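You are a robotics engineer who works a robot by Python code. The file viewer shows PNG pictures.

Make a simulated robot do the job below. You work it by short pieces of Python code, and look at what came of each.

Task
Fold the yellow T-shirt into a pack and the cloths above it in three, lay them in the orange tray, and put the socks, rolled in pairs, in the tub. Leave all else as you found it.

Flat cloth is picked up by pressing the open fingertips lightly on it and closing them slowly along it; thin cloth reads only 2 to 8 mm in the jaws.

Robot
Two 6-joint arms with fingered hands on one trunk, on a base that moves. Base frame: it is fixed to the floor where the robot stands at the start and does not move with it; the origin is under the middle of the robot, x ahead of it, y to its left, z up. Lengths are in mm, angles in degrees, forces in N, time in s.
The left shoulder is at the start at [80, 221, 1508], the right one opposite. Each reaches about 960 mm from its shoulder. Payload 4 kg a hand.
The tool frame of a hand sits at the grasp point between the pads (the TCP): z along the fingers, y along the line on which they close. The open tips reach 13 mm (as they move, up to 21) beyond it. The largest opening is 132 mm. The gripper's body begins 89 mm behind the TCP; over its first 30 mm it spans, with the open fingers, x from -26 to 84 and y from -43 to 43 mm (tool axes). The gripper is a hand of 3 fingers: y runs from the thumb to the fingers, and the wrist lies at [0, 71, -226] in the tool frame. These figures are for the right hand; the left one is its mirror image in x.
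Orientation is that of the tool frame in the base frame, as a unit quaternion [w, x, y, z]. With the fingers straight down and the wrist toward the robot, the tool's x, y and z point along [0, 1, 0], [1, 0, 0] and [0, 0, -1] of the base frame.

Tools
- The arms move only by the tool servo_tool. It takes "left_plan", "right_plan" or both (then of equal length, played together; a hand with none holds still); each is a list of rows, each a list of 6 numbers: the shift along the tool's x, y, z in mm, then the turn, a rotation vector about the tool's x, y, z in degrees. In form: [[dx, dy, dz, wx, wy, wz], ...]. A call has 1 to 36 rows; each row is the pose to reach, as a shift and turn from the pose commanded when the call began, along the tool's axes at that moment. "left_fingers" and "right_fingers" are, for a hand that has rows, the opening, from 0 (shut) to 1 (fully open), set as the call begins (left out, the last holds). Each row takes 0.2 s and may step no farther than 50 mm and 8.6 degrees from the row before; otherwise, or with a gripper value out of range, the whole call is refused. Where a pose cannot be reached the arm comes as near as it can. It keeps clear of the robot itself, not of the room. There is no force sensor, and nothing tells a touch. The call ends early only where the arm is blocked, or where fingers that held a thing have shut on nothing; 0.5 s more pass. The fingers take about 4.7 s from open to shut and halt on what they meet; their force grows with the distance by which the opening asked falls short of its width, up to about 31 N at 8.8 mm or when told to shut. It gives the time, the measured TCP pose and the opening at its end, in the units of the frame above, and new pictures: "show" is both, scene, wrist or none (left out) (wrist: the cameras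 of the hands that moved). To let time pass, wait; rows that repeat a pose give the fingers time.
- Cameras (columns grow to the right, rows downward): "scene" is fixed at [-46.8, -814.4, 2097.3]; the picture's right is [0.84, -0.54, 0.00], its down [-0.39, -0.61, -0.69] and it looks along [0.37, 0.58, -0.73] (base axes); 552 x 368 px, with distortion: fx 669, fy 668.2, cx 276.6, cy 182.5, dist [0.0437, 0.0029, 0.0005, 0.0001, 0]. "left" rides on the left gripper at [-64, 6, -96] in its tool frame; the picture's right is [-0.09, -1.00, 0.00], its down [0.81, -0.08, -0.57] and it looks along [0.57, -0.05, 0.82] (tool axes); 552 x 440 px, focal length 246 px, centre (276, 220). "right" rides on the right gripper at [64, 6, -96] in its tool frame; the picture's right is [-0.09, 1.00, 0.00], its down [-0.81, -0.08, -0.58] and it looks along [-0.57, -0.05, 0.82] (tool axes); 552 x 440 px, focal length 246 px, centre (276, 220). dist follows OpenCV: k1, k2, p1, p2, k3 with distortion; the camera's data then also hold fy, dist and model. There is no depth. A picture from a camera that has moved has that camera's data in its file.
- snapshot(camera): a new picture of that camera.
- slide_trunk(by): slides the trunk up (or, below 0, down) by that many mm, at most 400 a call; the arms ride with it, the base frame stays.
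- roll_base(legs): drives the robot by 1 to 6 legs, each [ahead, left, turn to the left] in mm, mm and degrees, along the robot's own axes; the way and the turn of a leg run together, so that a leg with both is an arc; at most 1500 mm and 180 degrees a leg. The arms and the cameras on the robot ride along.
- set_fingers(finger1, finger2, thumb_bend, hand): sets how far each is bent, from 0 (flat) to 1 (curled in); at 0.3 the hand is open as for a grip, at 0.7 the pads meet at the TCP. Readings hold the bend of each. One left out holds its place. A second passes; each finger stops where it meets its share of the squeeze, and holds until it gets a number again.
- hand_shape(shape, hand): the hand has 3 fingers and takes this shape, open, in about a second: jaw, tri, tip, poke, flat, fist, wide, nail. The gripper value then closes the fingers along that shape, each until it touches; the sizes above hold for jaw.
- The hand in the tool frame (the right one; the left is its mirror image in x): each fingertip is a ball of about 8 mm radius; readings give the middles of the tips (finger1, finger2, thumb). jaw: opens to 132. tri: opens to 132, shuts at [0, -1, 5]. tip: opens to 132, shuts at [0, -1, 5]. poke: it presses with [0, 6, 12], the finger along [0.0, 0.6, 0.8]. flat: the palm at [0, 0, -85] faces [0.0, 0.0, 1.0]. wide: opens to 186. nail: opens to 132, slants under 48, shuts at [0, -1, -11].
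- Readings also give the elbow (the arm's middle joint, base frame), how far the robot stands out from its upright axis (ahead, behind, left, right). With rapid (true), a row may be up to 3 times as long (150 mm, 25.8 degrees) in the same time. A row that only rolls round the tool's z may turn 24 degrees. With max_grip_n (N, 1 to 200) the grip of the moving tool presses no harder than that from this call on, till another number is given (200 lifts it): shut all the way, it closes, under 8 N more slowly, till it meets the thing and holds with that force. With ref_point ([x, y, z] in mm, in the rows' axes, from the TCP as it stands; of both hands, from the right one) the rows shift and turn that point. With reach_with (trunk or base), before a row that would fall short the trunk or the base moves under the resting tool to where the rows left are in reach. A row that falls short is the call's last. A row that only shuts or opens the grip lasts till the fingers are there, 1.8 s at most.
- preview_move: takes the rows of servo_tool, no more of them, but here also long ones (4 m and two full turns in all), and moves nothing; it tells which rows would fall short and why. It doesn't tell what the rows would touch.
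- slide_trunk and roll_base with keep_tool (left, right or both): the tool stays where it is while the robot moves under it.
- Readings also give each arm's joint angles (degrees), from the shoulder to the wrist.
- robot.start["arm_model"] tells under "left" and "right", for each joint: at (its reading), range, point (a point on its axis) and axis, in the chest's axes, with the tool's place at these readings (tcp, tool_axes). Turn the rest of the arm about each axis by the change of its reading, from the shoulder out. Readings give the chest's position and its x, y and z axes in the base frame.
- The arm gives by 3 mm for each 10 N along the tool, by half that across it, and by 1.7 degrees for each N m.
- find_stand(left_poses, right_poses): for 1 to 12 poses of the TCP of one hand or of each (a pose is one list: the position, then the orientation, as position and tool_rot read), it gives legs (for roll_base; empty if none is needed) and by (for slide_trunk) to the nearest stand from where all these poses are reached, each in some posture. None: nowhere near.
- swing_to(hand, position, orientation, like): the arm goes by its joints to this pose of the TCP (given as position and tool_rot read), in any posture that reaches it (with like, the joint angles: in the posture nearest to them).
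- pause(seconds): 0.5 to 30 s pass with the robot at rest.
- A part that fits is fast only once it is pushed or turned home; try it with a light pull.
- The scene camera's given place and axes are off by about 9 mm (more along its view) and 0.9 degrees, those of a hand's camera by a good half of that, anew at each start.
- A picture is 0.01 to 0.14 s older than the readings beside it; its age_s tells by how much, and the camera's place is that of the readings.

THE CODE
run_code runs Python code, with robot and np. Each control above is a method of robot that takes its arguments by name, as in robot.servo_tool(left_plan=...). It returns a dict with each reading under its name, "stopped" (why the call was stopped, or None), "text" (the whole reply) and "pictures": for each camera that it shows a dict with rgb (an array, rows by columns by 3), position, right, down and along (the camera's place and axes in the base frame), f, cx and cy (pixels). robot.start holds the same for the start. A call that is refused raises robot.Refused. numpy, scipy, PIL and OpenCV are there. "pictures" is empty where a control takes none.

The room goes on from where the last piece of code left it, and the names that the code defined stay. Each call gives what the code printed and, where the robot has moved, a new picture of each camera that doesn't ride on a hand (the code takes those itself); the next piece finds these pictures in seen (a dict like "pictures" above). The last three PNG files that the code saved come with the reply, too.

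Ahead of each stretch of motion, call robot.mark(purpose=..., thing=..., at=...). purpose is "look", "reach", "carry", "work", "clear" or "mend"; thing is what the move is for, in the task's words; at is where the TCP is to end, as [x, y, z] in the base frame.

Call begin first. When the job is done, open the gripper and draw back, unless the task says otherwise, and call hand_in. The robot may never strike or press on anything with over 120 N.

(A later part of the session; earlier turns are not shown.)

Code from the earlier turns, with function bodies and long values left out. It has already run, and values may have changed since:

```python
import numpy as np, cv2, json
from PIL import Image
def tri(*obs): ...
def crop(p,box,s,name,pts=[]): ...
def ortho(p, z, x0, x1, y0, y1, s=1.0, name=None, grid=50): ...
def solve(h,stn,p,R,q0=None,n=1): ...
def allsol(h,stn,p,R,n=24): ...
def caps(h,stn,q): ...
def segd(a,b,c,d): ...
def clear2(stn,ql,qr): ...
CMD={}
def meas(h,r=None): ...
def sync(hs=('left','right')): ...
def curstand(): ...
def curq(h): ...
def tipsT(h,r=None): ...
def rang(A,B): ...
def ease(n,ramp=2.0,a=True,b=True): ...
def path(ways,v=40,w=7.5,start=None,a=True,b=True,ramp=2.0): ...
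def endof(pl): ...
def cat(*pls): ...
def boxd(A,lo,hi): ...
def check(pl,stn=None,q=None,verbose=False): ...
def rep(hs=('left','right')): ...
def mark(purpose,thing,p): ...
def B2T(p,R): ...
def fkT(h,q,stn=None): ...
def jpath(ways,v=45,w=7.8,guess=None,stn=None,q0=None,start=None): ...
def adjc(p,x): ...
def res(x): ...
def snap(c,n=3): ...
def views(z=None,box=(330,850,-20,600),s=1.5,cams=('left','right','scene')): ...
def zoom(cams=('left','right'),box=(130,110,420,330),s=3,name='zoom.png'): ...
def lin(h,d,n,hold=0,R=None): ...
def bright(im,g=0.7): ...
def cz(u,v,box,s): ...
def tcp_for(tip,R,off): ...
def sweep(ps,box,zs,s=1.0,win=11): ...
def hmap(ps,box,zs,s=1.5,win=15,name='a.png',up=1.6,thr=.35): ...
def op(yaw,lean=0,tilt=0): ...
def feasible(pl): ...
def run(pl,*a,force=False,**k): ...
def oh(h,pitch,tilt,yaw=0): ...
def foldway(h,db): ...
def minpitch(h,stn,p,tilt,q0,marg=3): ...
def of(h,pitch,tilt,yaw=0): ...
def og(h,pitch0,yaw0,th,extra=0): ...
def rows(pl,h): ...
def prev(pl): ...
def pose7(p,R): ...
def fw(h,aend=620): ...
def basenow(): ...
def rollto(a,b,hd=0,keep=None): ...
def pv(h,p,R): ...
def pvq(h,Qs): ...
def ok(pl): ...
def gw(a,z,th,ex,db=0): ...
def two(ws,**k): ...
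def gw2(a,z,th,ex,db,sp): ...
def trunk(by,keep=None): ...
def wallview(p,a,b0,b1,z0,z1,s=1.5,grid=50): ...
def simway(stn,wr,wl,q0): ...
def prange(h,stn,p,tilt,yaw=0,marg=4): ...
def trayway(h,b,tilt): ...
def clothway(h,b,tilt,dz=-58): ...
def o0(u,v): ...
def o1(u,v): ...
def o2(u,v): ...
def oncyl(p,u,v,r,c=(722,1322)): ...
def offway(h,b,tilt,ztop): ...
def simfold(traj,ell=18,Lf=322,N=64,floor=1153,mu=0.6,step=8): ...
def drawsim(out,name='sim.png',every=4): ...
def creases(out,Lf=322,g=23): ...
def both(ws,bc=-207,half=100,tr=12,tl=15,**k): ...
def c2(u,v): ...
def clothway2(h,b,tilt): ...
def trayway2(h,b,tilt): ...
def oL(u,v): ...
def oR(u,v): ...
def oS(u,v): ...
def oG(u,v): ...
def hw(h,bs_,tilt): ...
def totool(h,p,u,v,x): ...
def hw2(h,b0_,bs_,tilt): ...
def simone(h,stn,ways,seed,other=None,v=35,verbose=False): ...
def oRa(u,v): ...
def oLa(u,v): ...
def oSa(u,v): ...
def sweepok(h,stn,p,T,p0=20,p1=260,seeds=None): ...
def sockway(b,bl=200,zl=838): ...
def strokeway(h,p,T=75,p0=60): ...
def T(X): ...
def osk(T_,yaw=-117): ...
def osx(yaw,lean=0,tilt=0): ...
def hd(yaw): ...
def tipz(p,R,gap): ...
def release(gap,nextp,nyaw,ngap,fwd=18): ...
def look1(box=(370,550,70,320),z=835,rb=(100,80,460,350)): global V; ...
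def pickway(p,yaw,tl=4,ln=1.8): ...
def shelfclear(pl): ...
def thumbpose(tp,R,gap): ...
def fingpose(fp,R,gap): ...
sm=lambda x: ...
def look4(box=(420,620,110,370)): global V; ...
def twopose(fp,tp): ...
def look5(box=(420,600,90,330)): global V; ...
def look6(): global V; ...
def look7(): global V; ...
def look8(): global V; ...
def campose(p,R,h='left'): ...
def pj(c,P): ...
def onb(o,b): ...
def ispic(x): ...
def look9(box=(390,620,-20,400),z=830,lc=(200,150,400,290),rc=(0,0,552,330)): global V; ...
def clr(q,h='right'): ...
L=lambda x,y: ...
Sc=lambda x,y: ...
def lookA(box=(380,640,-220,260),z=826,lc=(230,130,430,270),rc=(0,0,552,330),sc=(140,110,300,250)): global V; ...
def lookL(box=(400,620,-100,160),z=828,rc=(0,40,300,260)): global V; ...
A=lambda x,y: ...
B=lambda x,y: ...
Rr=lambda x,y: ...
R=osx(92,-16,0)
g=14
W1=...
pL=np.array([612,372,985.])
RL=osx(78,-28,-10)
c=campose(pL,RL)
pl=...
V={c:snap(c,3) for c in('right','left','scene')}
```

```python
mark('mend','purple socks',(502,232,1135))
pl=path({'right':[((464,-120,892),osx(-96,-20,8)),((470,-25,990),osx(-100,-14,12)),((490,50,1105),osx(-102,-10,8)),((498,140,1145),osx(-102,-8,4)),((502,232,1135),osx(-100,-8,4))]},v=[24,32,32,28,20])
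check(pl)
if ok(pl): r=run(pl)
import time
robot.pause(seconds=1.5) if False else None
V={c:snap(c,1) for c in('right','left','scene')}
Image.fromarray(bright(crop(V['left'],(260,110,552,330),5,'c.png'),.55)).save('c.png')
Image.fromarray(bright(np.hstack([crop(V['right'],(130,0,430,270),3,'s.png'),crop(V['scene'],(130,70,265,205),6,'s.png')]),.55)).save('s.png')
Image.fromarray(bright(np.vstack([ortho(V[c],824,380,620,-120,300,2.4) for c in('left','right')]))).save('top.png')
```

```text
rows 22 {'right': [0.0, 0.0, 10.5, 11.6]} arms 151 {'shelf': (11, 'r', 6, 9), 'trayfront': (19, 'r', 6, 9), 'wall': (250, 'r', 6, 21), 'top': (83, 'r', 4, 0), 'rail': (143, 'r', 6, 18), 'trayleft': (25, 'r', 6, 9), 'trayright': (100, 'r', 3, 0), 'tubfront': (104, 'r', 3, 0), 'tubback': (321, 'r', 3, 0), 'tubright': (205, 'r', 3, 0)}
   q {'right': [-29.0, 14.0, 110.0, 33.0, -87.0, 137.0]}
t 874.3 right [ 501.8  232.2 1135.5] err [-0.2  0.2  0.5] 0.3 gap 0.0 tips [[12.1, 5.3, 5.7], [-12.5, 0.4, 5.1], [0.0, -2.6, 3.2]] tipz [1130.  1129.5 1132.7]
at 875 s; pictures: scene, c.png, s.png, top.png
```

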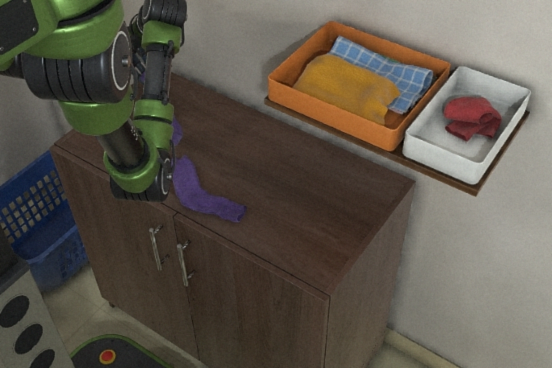

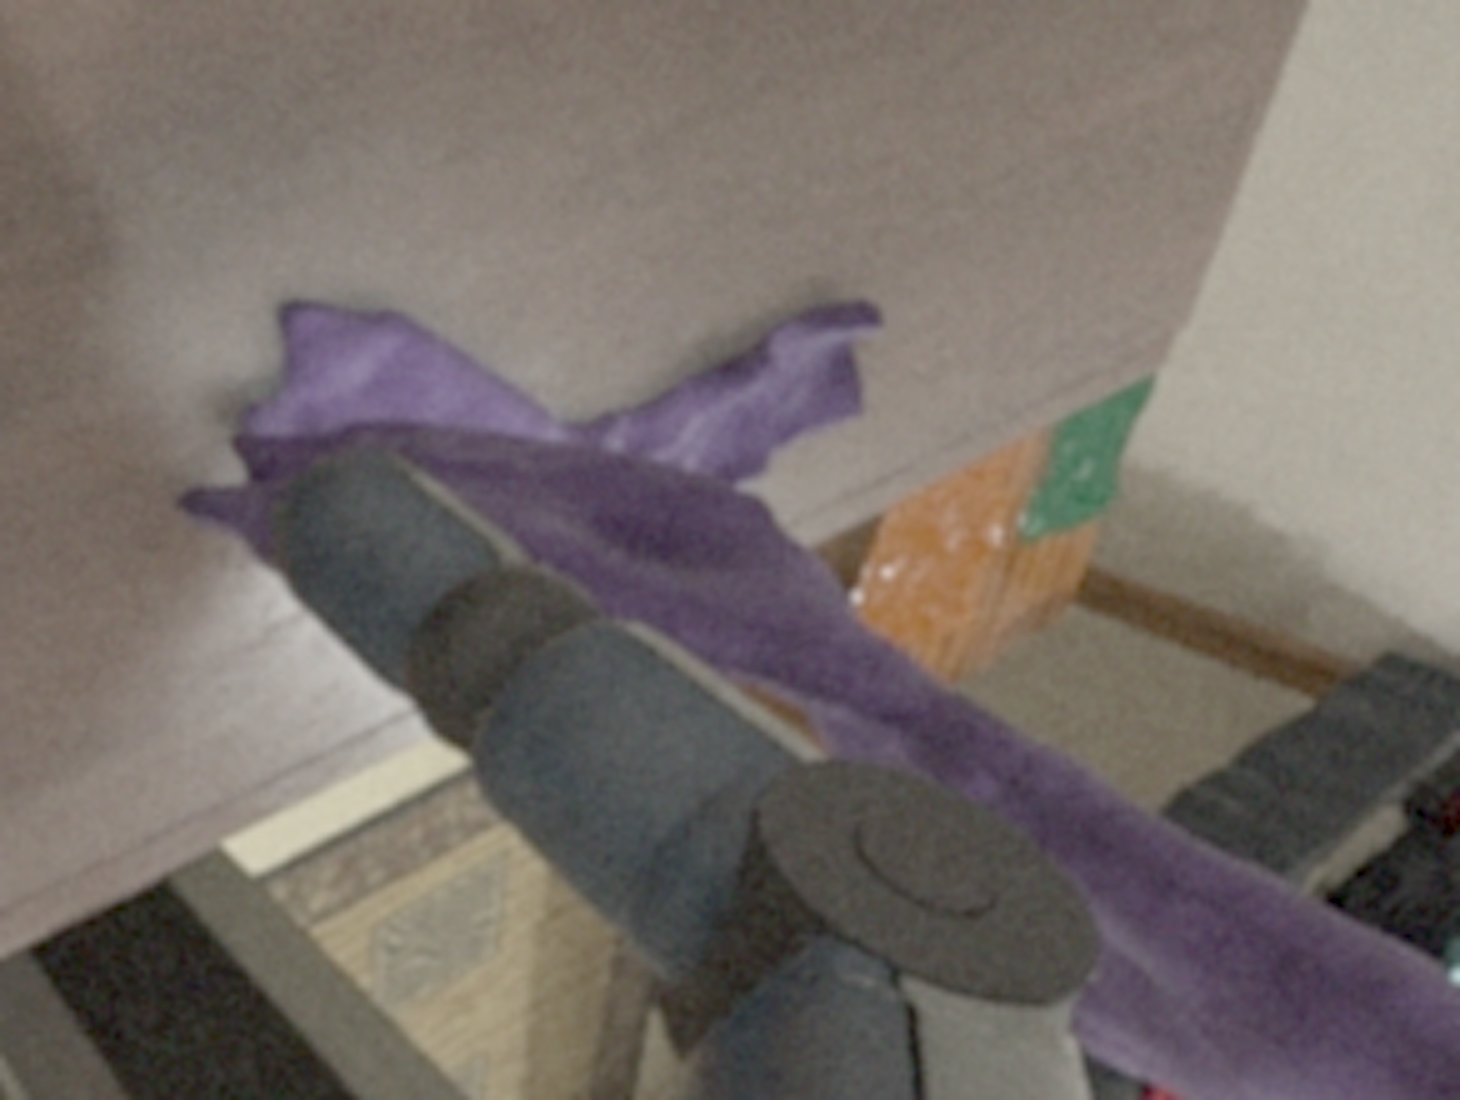

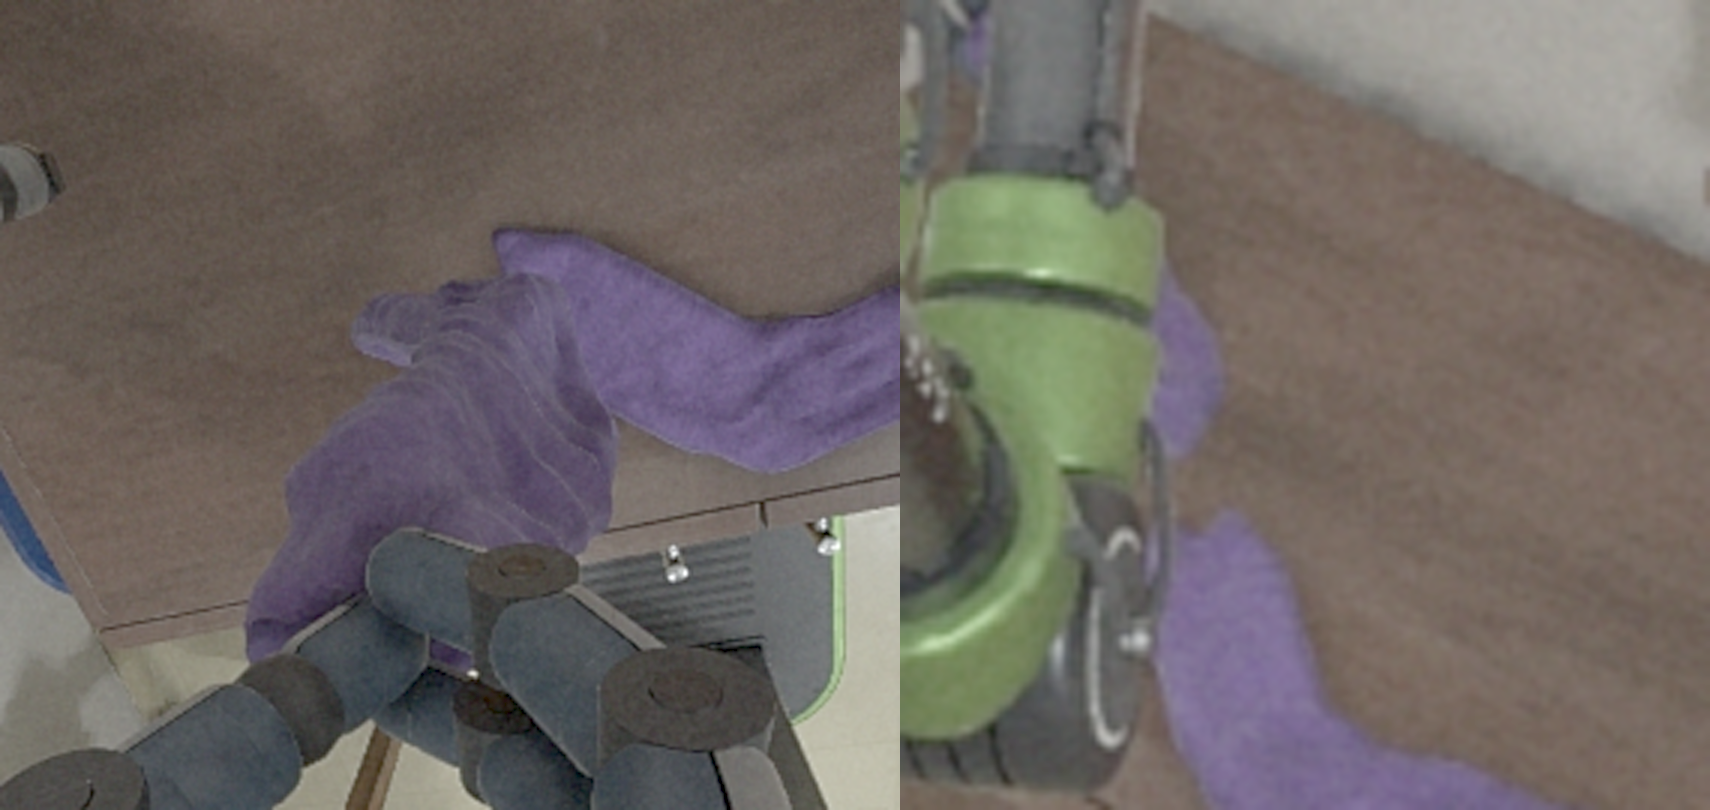

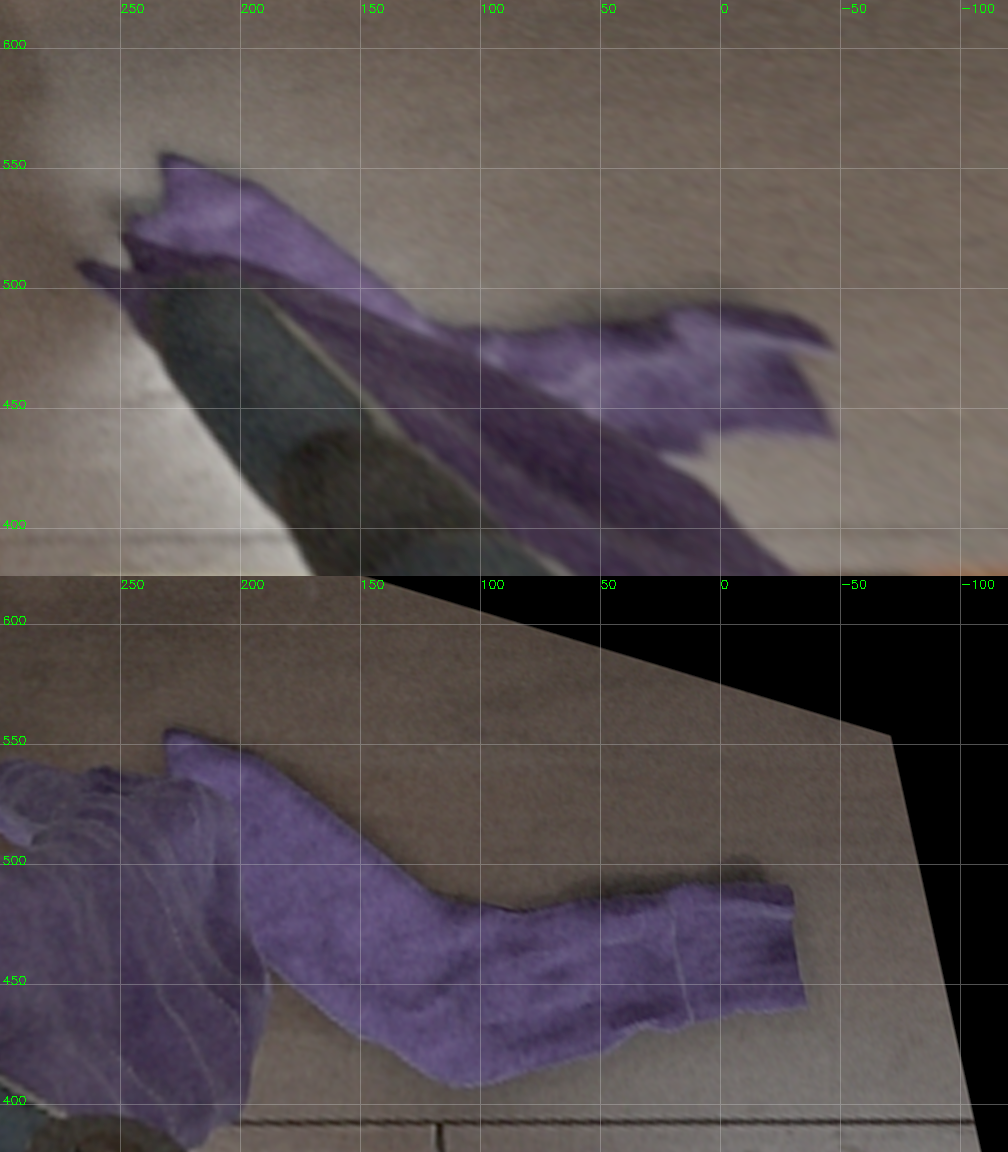

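```python
V={c:snap(c,2) for c in('right','left','scene')}
Image.fromarray(bright(np.hstack([crop(V['left'],(280,150,400,250),8,'c.png'),crop(V['right'],(230,60,330,160),8,'c.png')]),.55)).save('c.png')
L=lambda x,y:(V['left'],260+x/5-.5,110+y/5-.5)
Rr=lambda x,y:(V['right'],130+x/3-.5,y/3-.5)
print(tri(L(235,437),Rr(445,287)),tri(L(182,500),Rr(380,297)))
```

```text
(array([537.2, 259.9, 842.5]), [3.5, 3.5]) (array([540.4, 288.5, 864. ]), [5.4, 5.4])
at 876 s; pictures: c.png
```

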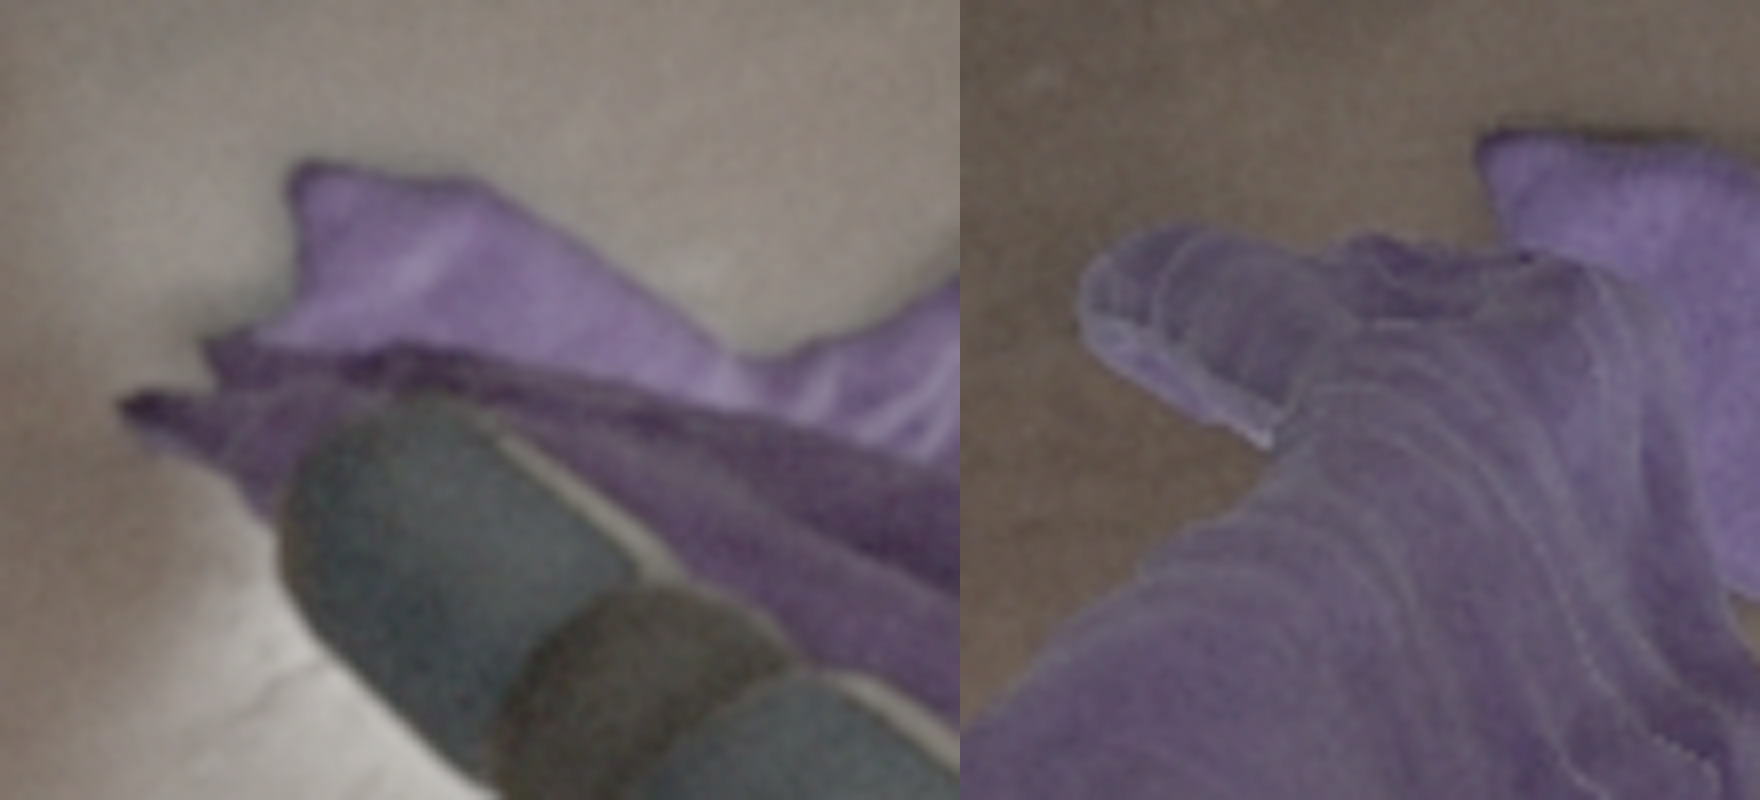

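```python
mark('mend','purple socks',(464,-10,840))
pl=path({'right':[((505,268,1128),osx(-130,-14,0)),((509,258,1100),osx(-133,-15,0)),((515,205,1050),osx(-133,-15,0))]},v=[12,10,16],w=5)
check(pl)
if ok(pl): r=run(pl)
V={c:snap(c,2) for c in('right','left','scene')}
Image.fromarray(bright(np.hstack([crop(V['left'],(280,130,430,260),6,'c.png'),crop(V['right'],(170,20,320,150),6,'c.png')]),.55)).save('c.png')
Image.fromarray(bright(crop(V['scene'],(150,100,265,230),7,'s.png'),.55)).save('s.png')
Image.fromarray(bright(np.vstack([ortho(V[c],826,380,620,-60,340,2.4) for c in('left','right')]))).save('top.png')
```

```text
rows 15 {'right': [0.0, 0.0, 3.2, 6.3]} arms 119 {'shelf': (146, 'r', 3, 14), 'trayfront': (135, 'r', 3, 14), 'wall': (251, 'r', 6, 0), 'top': (296, 'r', 4, 14), 'rail': (147, 'r', 6, 0), 'trayleft': (139, 'r', 3, 14), 'trayright': (416, 'r', 1, 0), 'tubfront': (429, 'r', 1, 0), 'tubback': (549, 'r', 3, 14), 'tubright': (562, 'r', 1, 14)}
   q {'right': [-28.0, 2.0, 108.0, 18.0, -57.0, 159.0]}
t 879.9 right [ 514.9  205.8 1051.1] err [-0.1  0.8  1.1] 0.4 gap 0.0 tips [[12.1, 5.3, 5.7], [-12.5, 0.4, 5.1], [0.0, -2.6, 3.2]] tipz [1044.2 1046.  1048.7]
at 880 s; pictures: scene, c.png, s.png, top.png
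```

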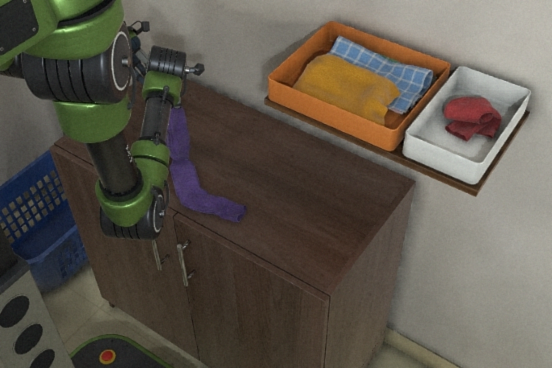

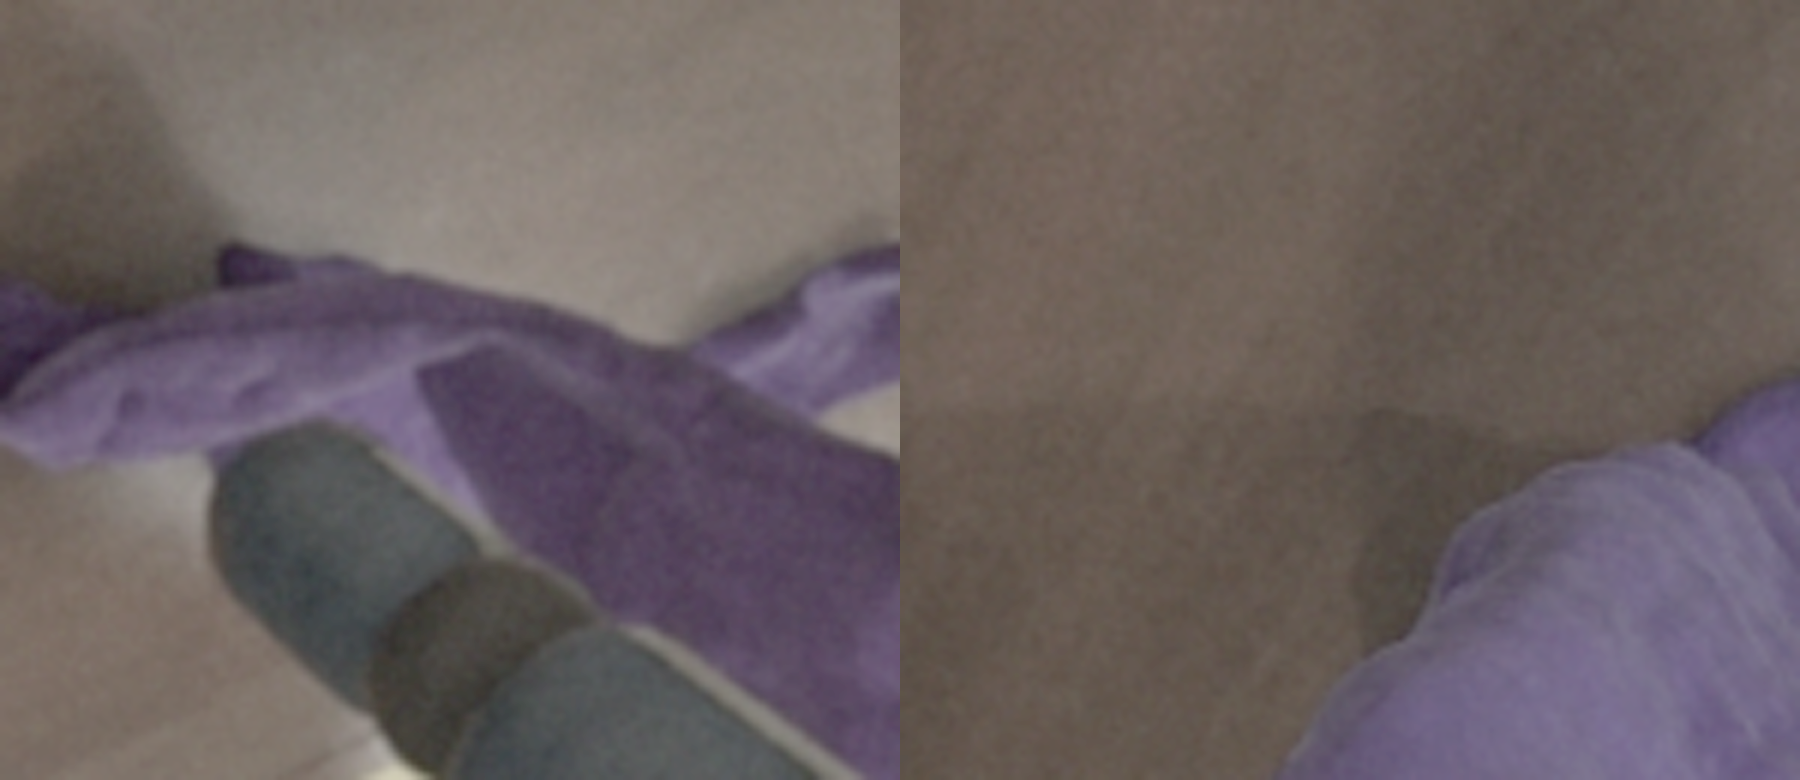

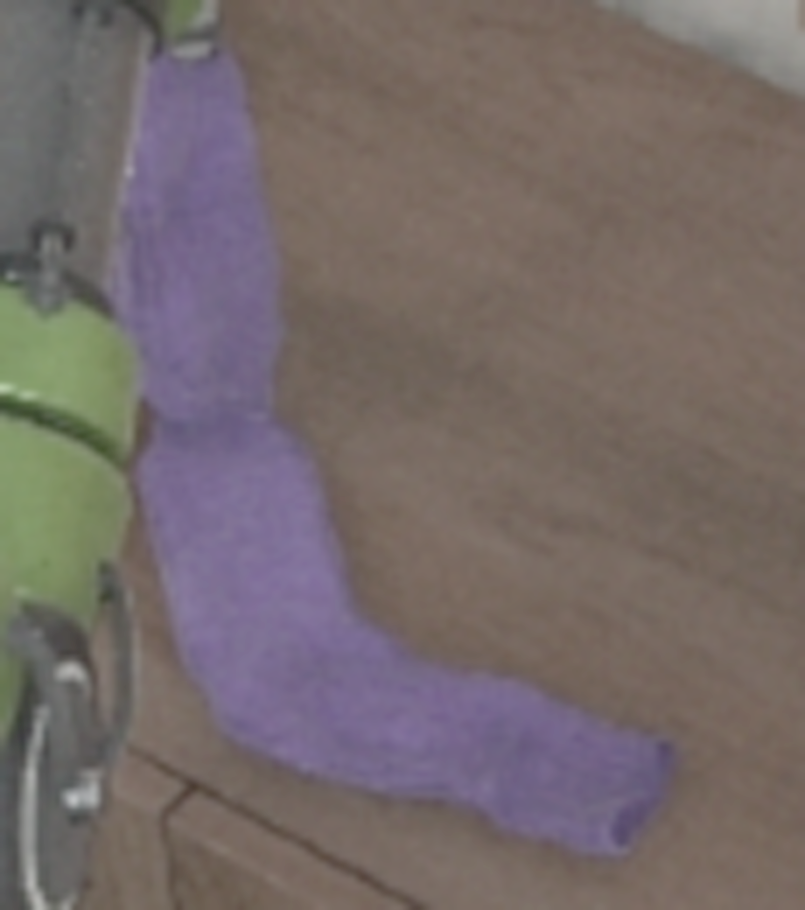

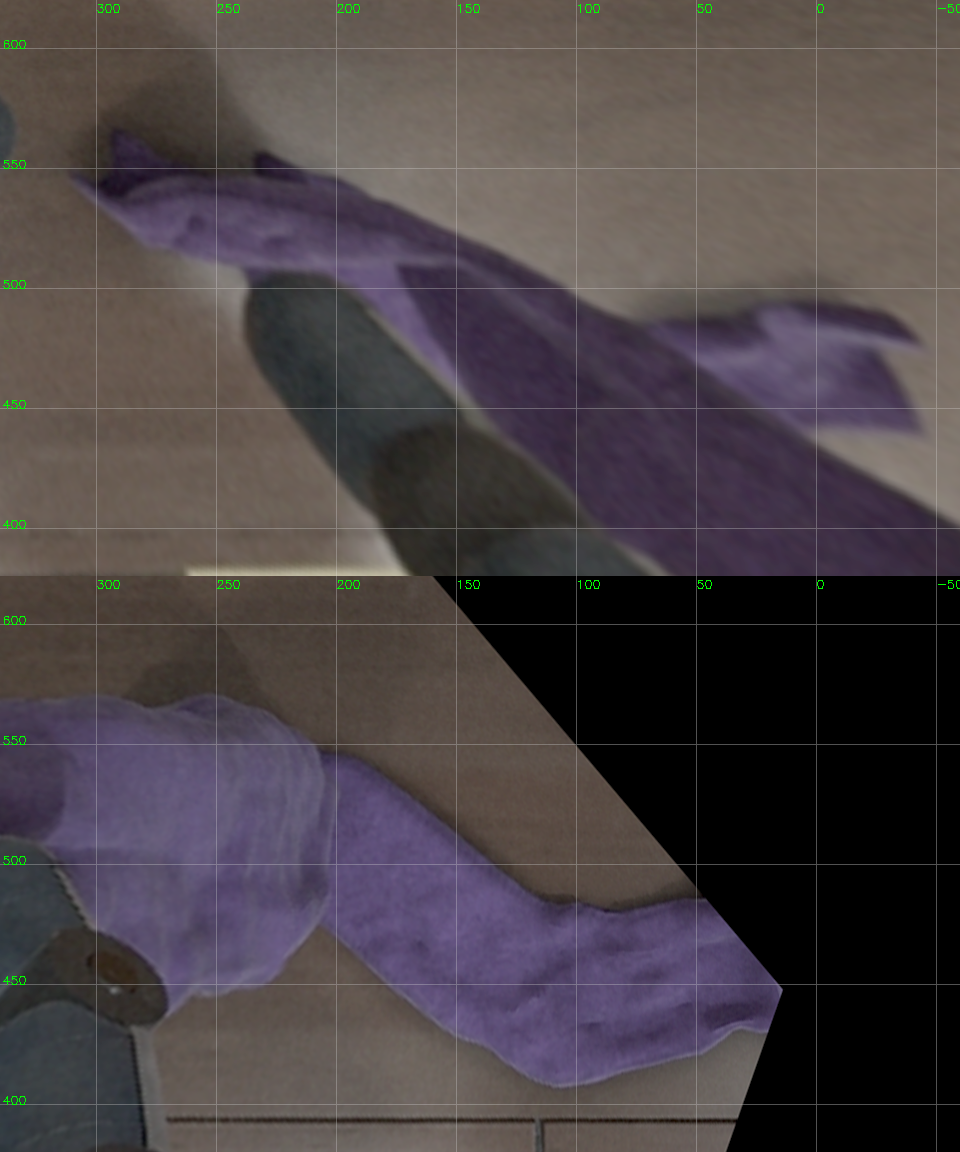

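```python
pl=path({'right':[((488,150,1015),osx(-126,-15,2)),((464,90,960),osx(-110,-16,6)),((462,30,890),osx(-94,-20,4)),((467,-8,843),osx(-85,-24,0))]},v=[20,22,22,18],w=6)
check(pl)
if ok(pl): r=run(pl)
V={c:snap(c,3) for c in('right','left','scene')}
Image.fromarray(bright(crop(V['left'],(270,120,470,260),7,'c.png'),.55)).save('c.png')
Image.fromarray(bright(crop(V['right'],(0,60,340,300),4,'s.png'),.55)).save('s.png')
Image.fromarray(bright(np.vstack([ortho(V[c],828,380,620,-80,320,2.4) for c in('left','right')]))).save('top.png')
```

```text
rows 17 {'right': [0.0, 0.0, 14.3, 9.1]} arms 148 {'shelf': (49, 'r', 3, 14), 'trayfront': (69, 'r', 3, 13), 'wall': (268, 'r', 6, 0), 'top': (83, 'r', 4, 16), 'rail': (217, 'r', 4, 0), 'trayleft': (84, 'r', 3, 12), 'trayright': (192, 'r', 3, 16), 'tubfront': (206, 'r', 3, 16), 'tubback': (357, 'r', 3, 16), 'tubright': (346, 'r', 3, 16)}
   q {'right': [13.0, 9.0, 59.0, 59.0, -96.0, 63.0]}
t 884.4 right [467.3  -8.  843.7] err [0.3 0.  0.7] 0.3 gap 0.0 tips [[12.1, 5.3, 5.7], [-12.5, 0.4, 5.1], [-0.3, -1.8, 4.1]] tipz [836.4 838.8 840.7]
at 884 s; pictures: scene, c.png, s.png, top.png
```

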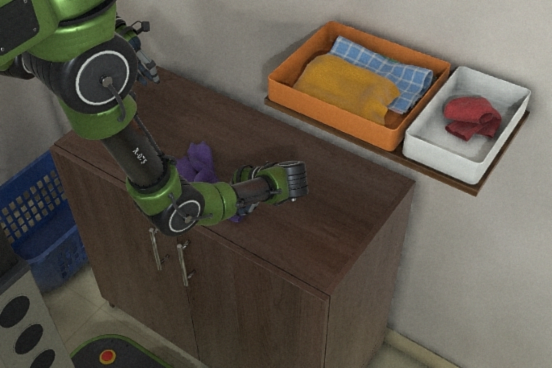

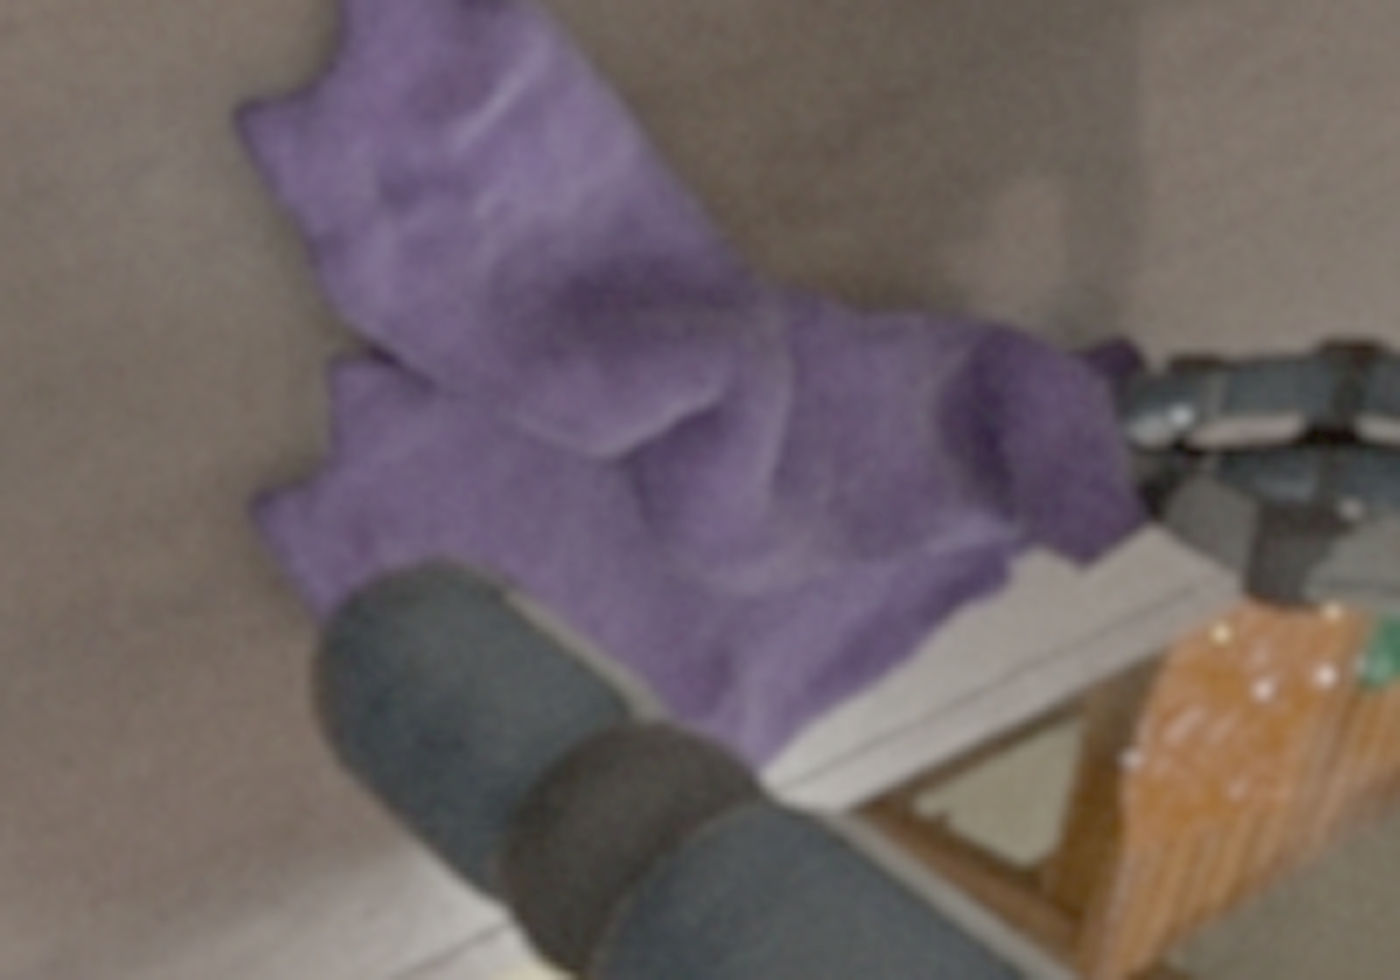

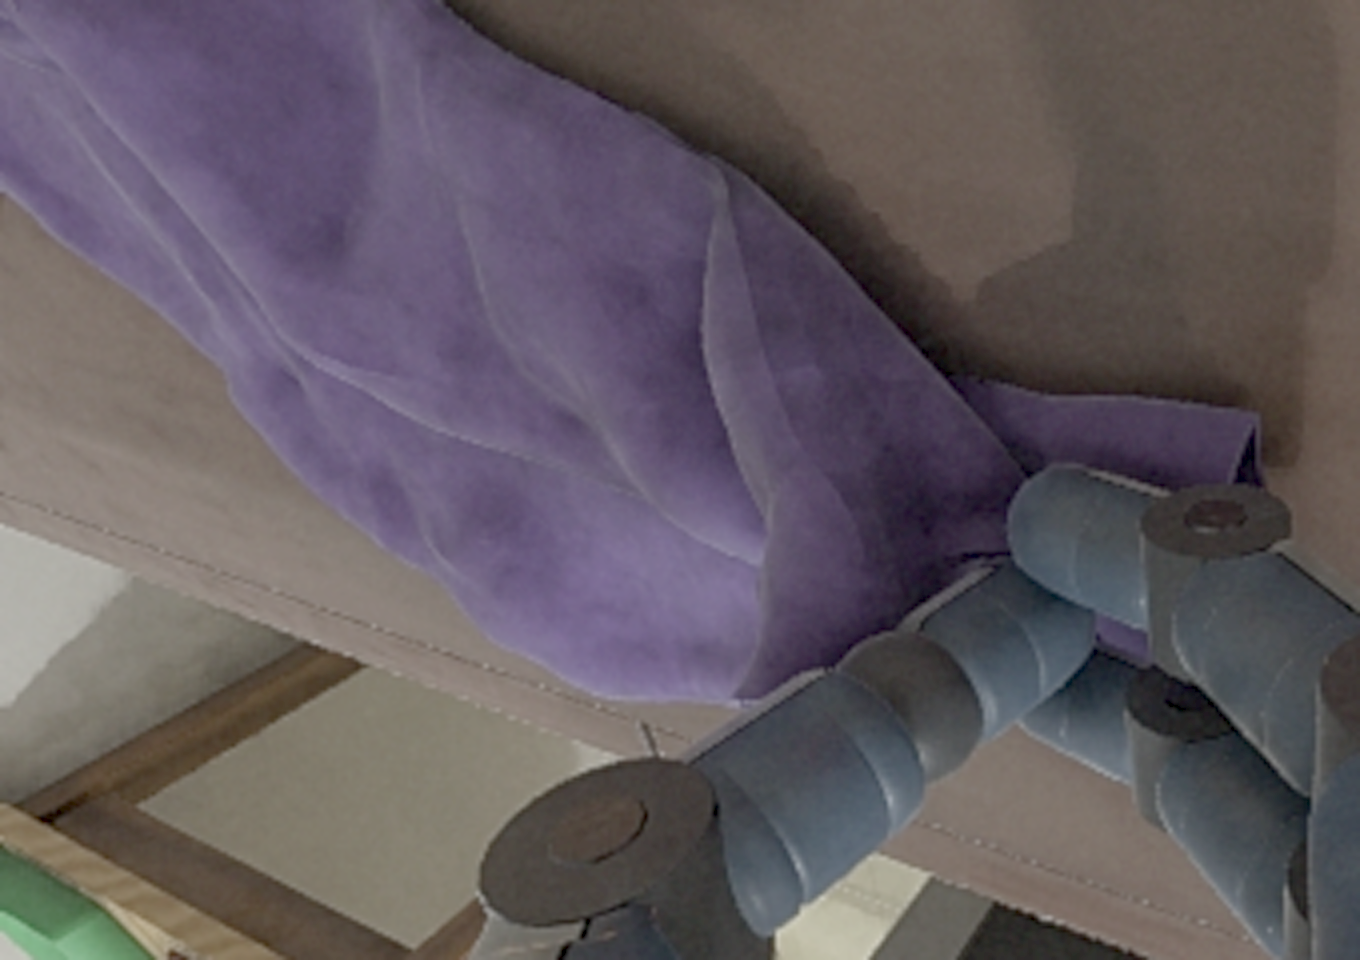

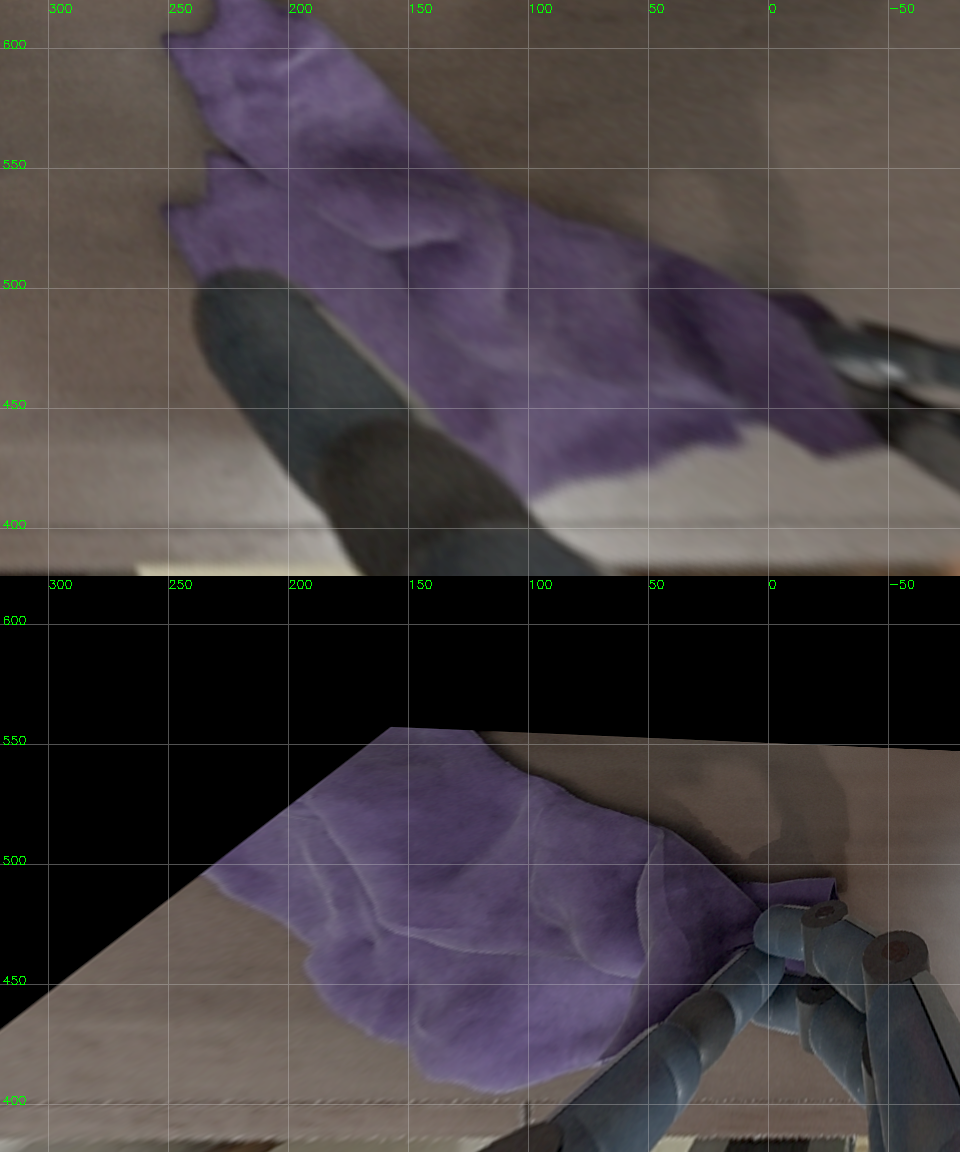

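```python
mark('mend','purple socks',(592,222,835))
pl=path({'left':[((604,290,950),osx(62,-10,-4)),((592,222,895),osx(48,4,0))]},v=30,w=7)
check(pl)
if ok(pl): r=run(pl)
VL0=V['left']
def lookM(box=(400,680,-40,320),z=826):
    global V
    V={c:snap(c,3) for c in('right','left')}
    Image.fromarray(bright(V['left']['rgb'][:340],.55)).resize((1490,918),Image.LANCZOS).save('c.png')
    Image.fromarray(bright(crop(V['right'],(0,0,340,260),3.5,'s.png'),.55)).save('s.png')
    Image.fromarray(bright(ortho(V['left'],z,*box,3.2))).save('top.png')
lookM()
```

```text
rows 8 {'left': [0.0, 0.0, 7.5, 5.3]} arms 202 {'shelf': (238, 'l', 3, 7), 'trayfront': (255, 'l', 3, 7), 'wall': (133, 'l', 6, 1), 'top': (145, 'l', 4, 7), 'rail': (97, 'l', 3, 3), 'trayleft': (246, 'l', 3, 7), 'trayright': (537, 'l', 6, 7), 'tubfront': (559, 'l', 6, 7), 'tubback': (578, 'l', 6, 7), 'tubright': (704, 'l', 6, 7)}
   q {'left': [-11.0, 31.0, 45.0, 31.0, -96.0, 57.0]}
t 886.6 left [591.7 221.9 894.3] err [-0.3 -0.1 -0.7] 0.3 gap 34.2 tips [[-12.3, 24.6, 4.2], [11.9, 24.7, 4.6], [-0.3, -26.5, 4.0]] tipz [891.8 891.5 888.4]
at 887 s; pictures: scene, c.png, s.png, top.png
```

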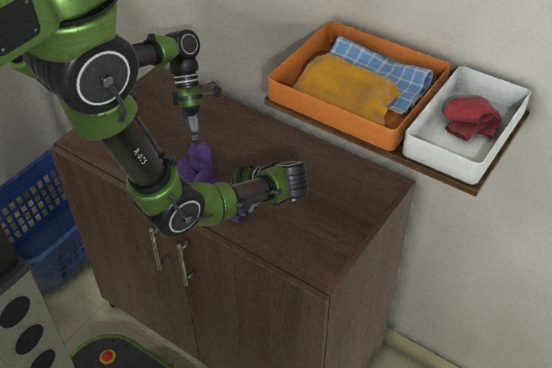

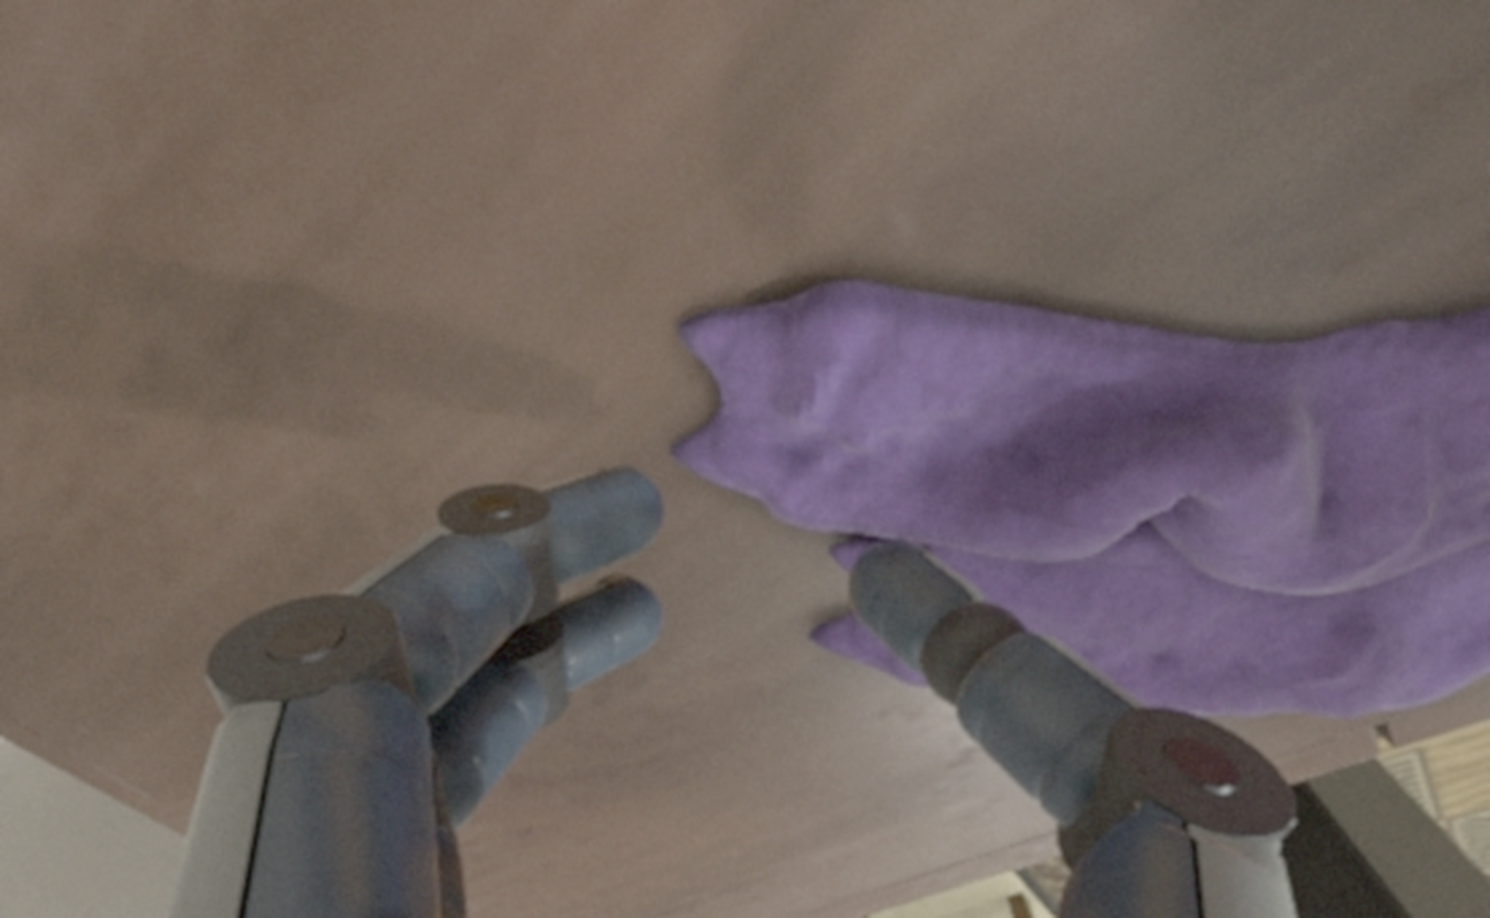

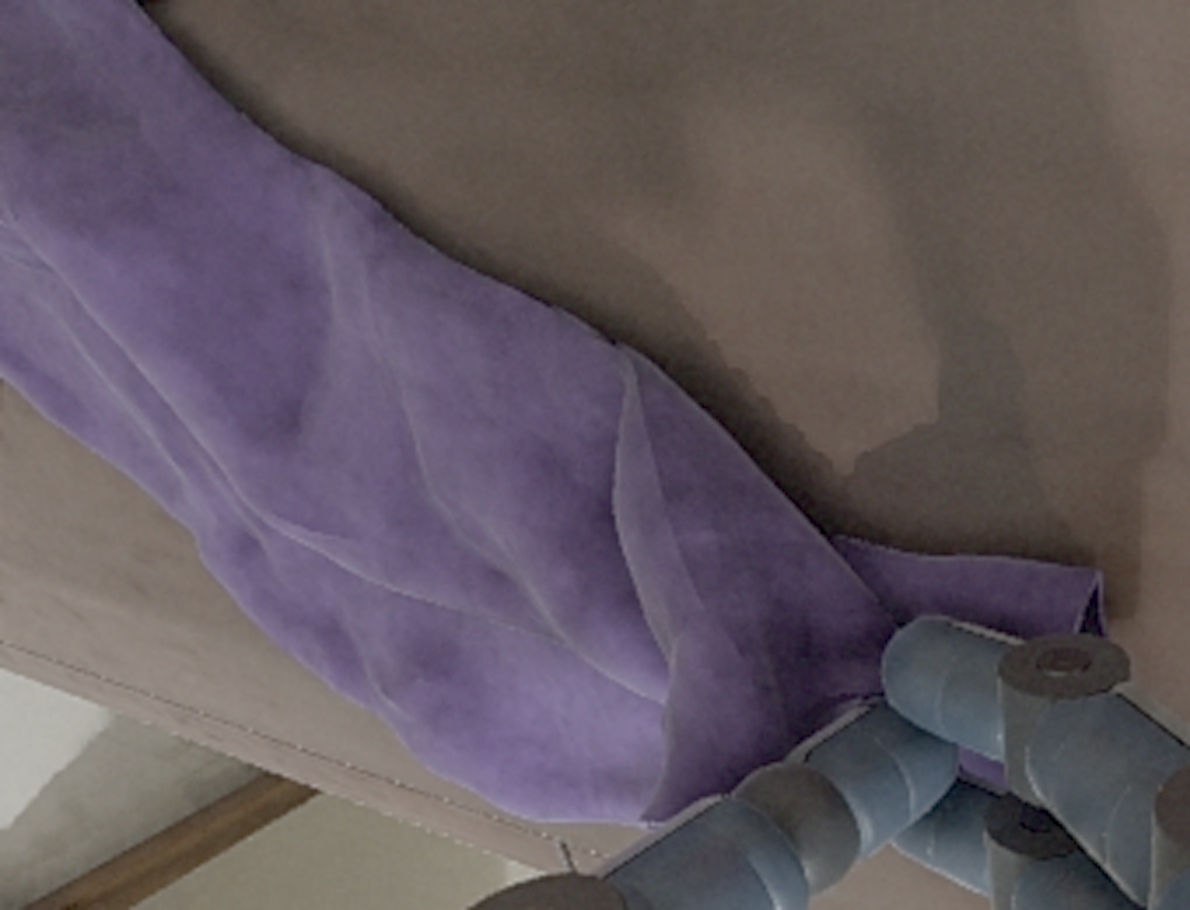

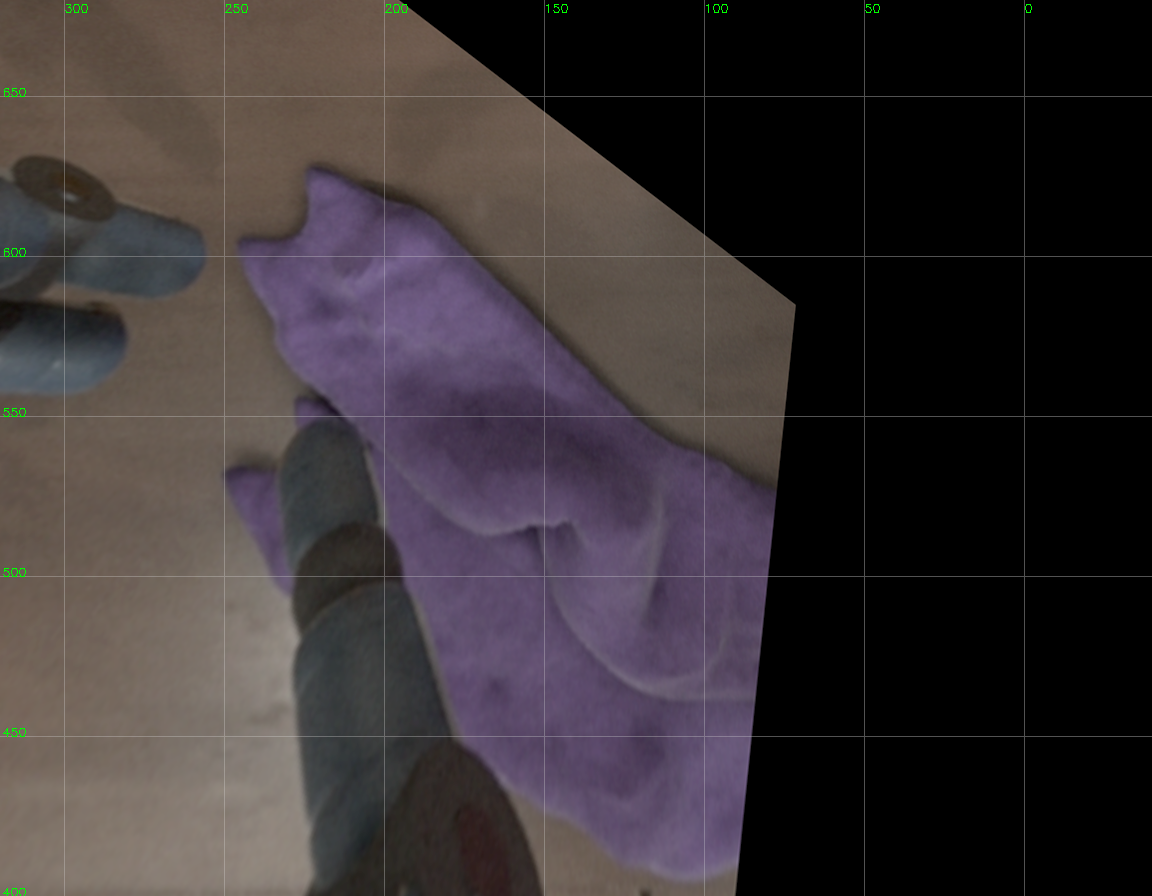

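```python
p,R,g=twopose((604,228,830.8),(574,199,831.0)); print(p,g,tipz(p,R,g))
pl=path({'left':[(p+[0,0,20],R),(p,R)]},v=[18,9])
check(pl); r=run(pl,fl=g/132)
r=run({'left':lin('left',[2,2,0],5,1)},fl=0,max_grip_n=10)
pl=path({'left':[(CMD['left'][0]+[-12,6,36],osx(46,-6,0))]},v=16)
r=run(pl)
lookM()
```

```text
[589.1 213.6 835.5] 25.42577141288103 [[595.7 236.6 830.8]
 [612.3 219.4 830.8]
 [573.8 198.9 831.2]]
rows 6 {'left': [73.4, 8.7, 0.0, 26.9]} arms 188 {'shelf': (220, 'l', 6, 2), 'trayfront': (255, 'l', 3, 0), 'wall': (112, 'l', 3, 2), 'top': (98, 'l', 4, 5), 'rail': (128, 'l', 3, 2), 'trayleft': (238, 'l', 3, 2), 'trayright': (519, 'l', 6, 2), 'tubfront': (549, 'l', 6, 2), 'tubback': (550, 'l', 6, 2), 'tubright': (686, 'l', 6, 2)}
   q {'left': [-11.0, 48.0, 2.0, 31.0, -77.0, 41.0]}
Traceback (most recent call last):
  File "code375", line 3, in <module>
    check(pl); r=run(pl,fl=g/132)
                 ~~~^^^^^^^^^^^^^
  File "code44", line 15, in run
    if bad and not force: raise RuntimeError('unreachable %s'%bad)
                          ^^^^^^^^^^^^^^^^^^^^^^^^^^^^^^^^^^^^^^^^
RuntimeError: unreachable [('left', 2, 73, 9)]
at 887 s; pictures: none, as the robot has not moved
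```

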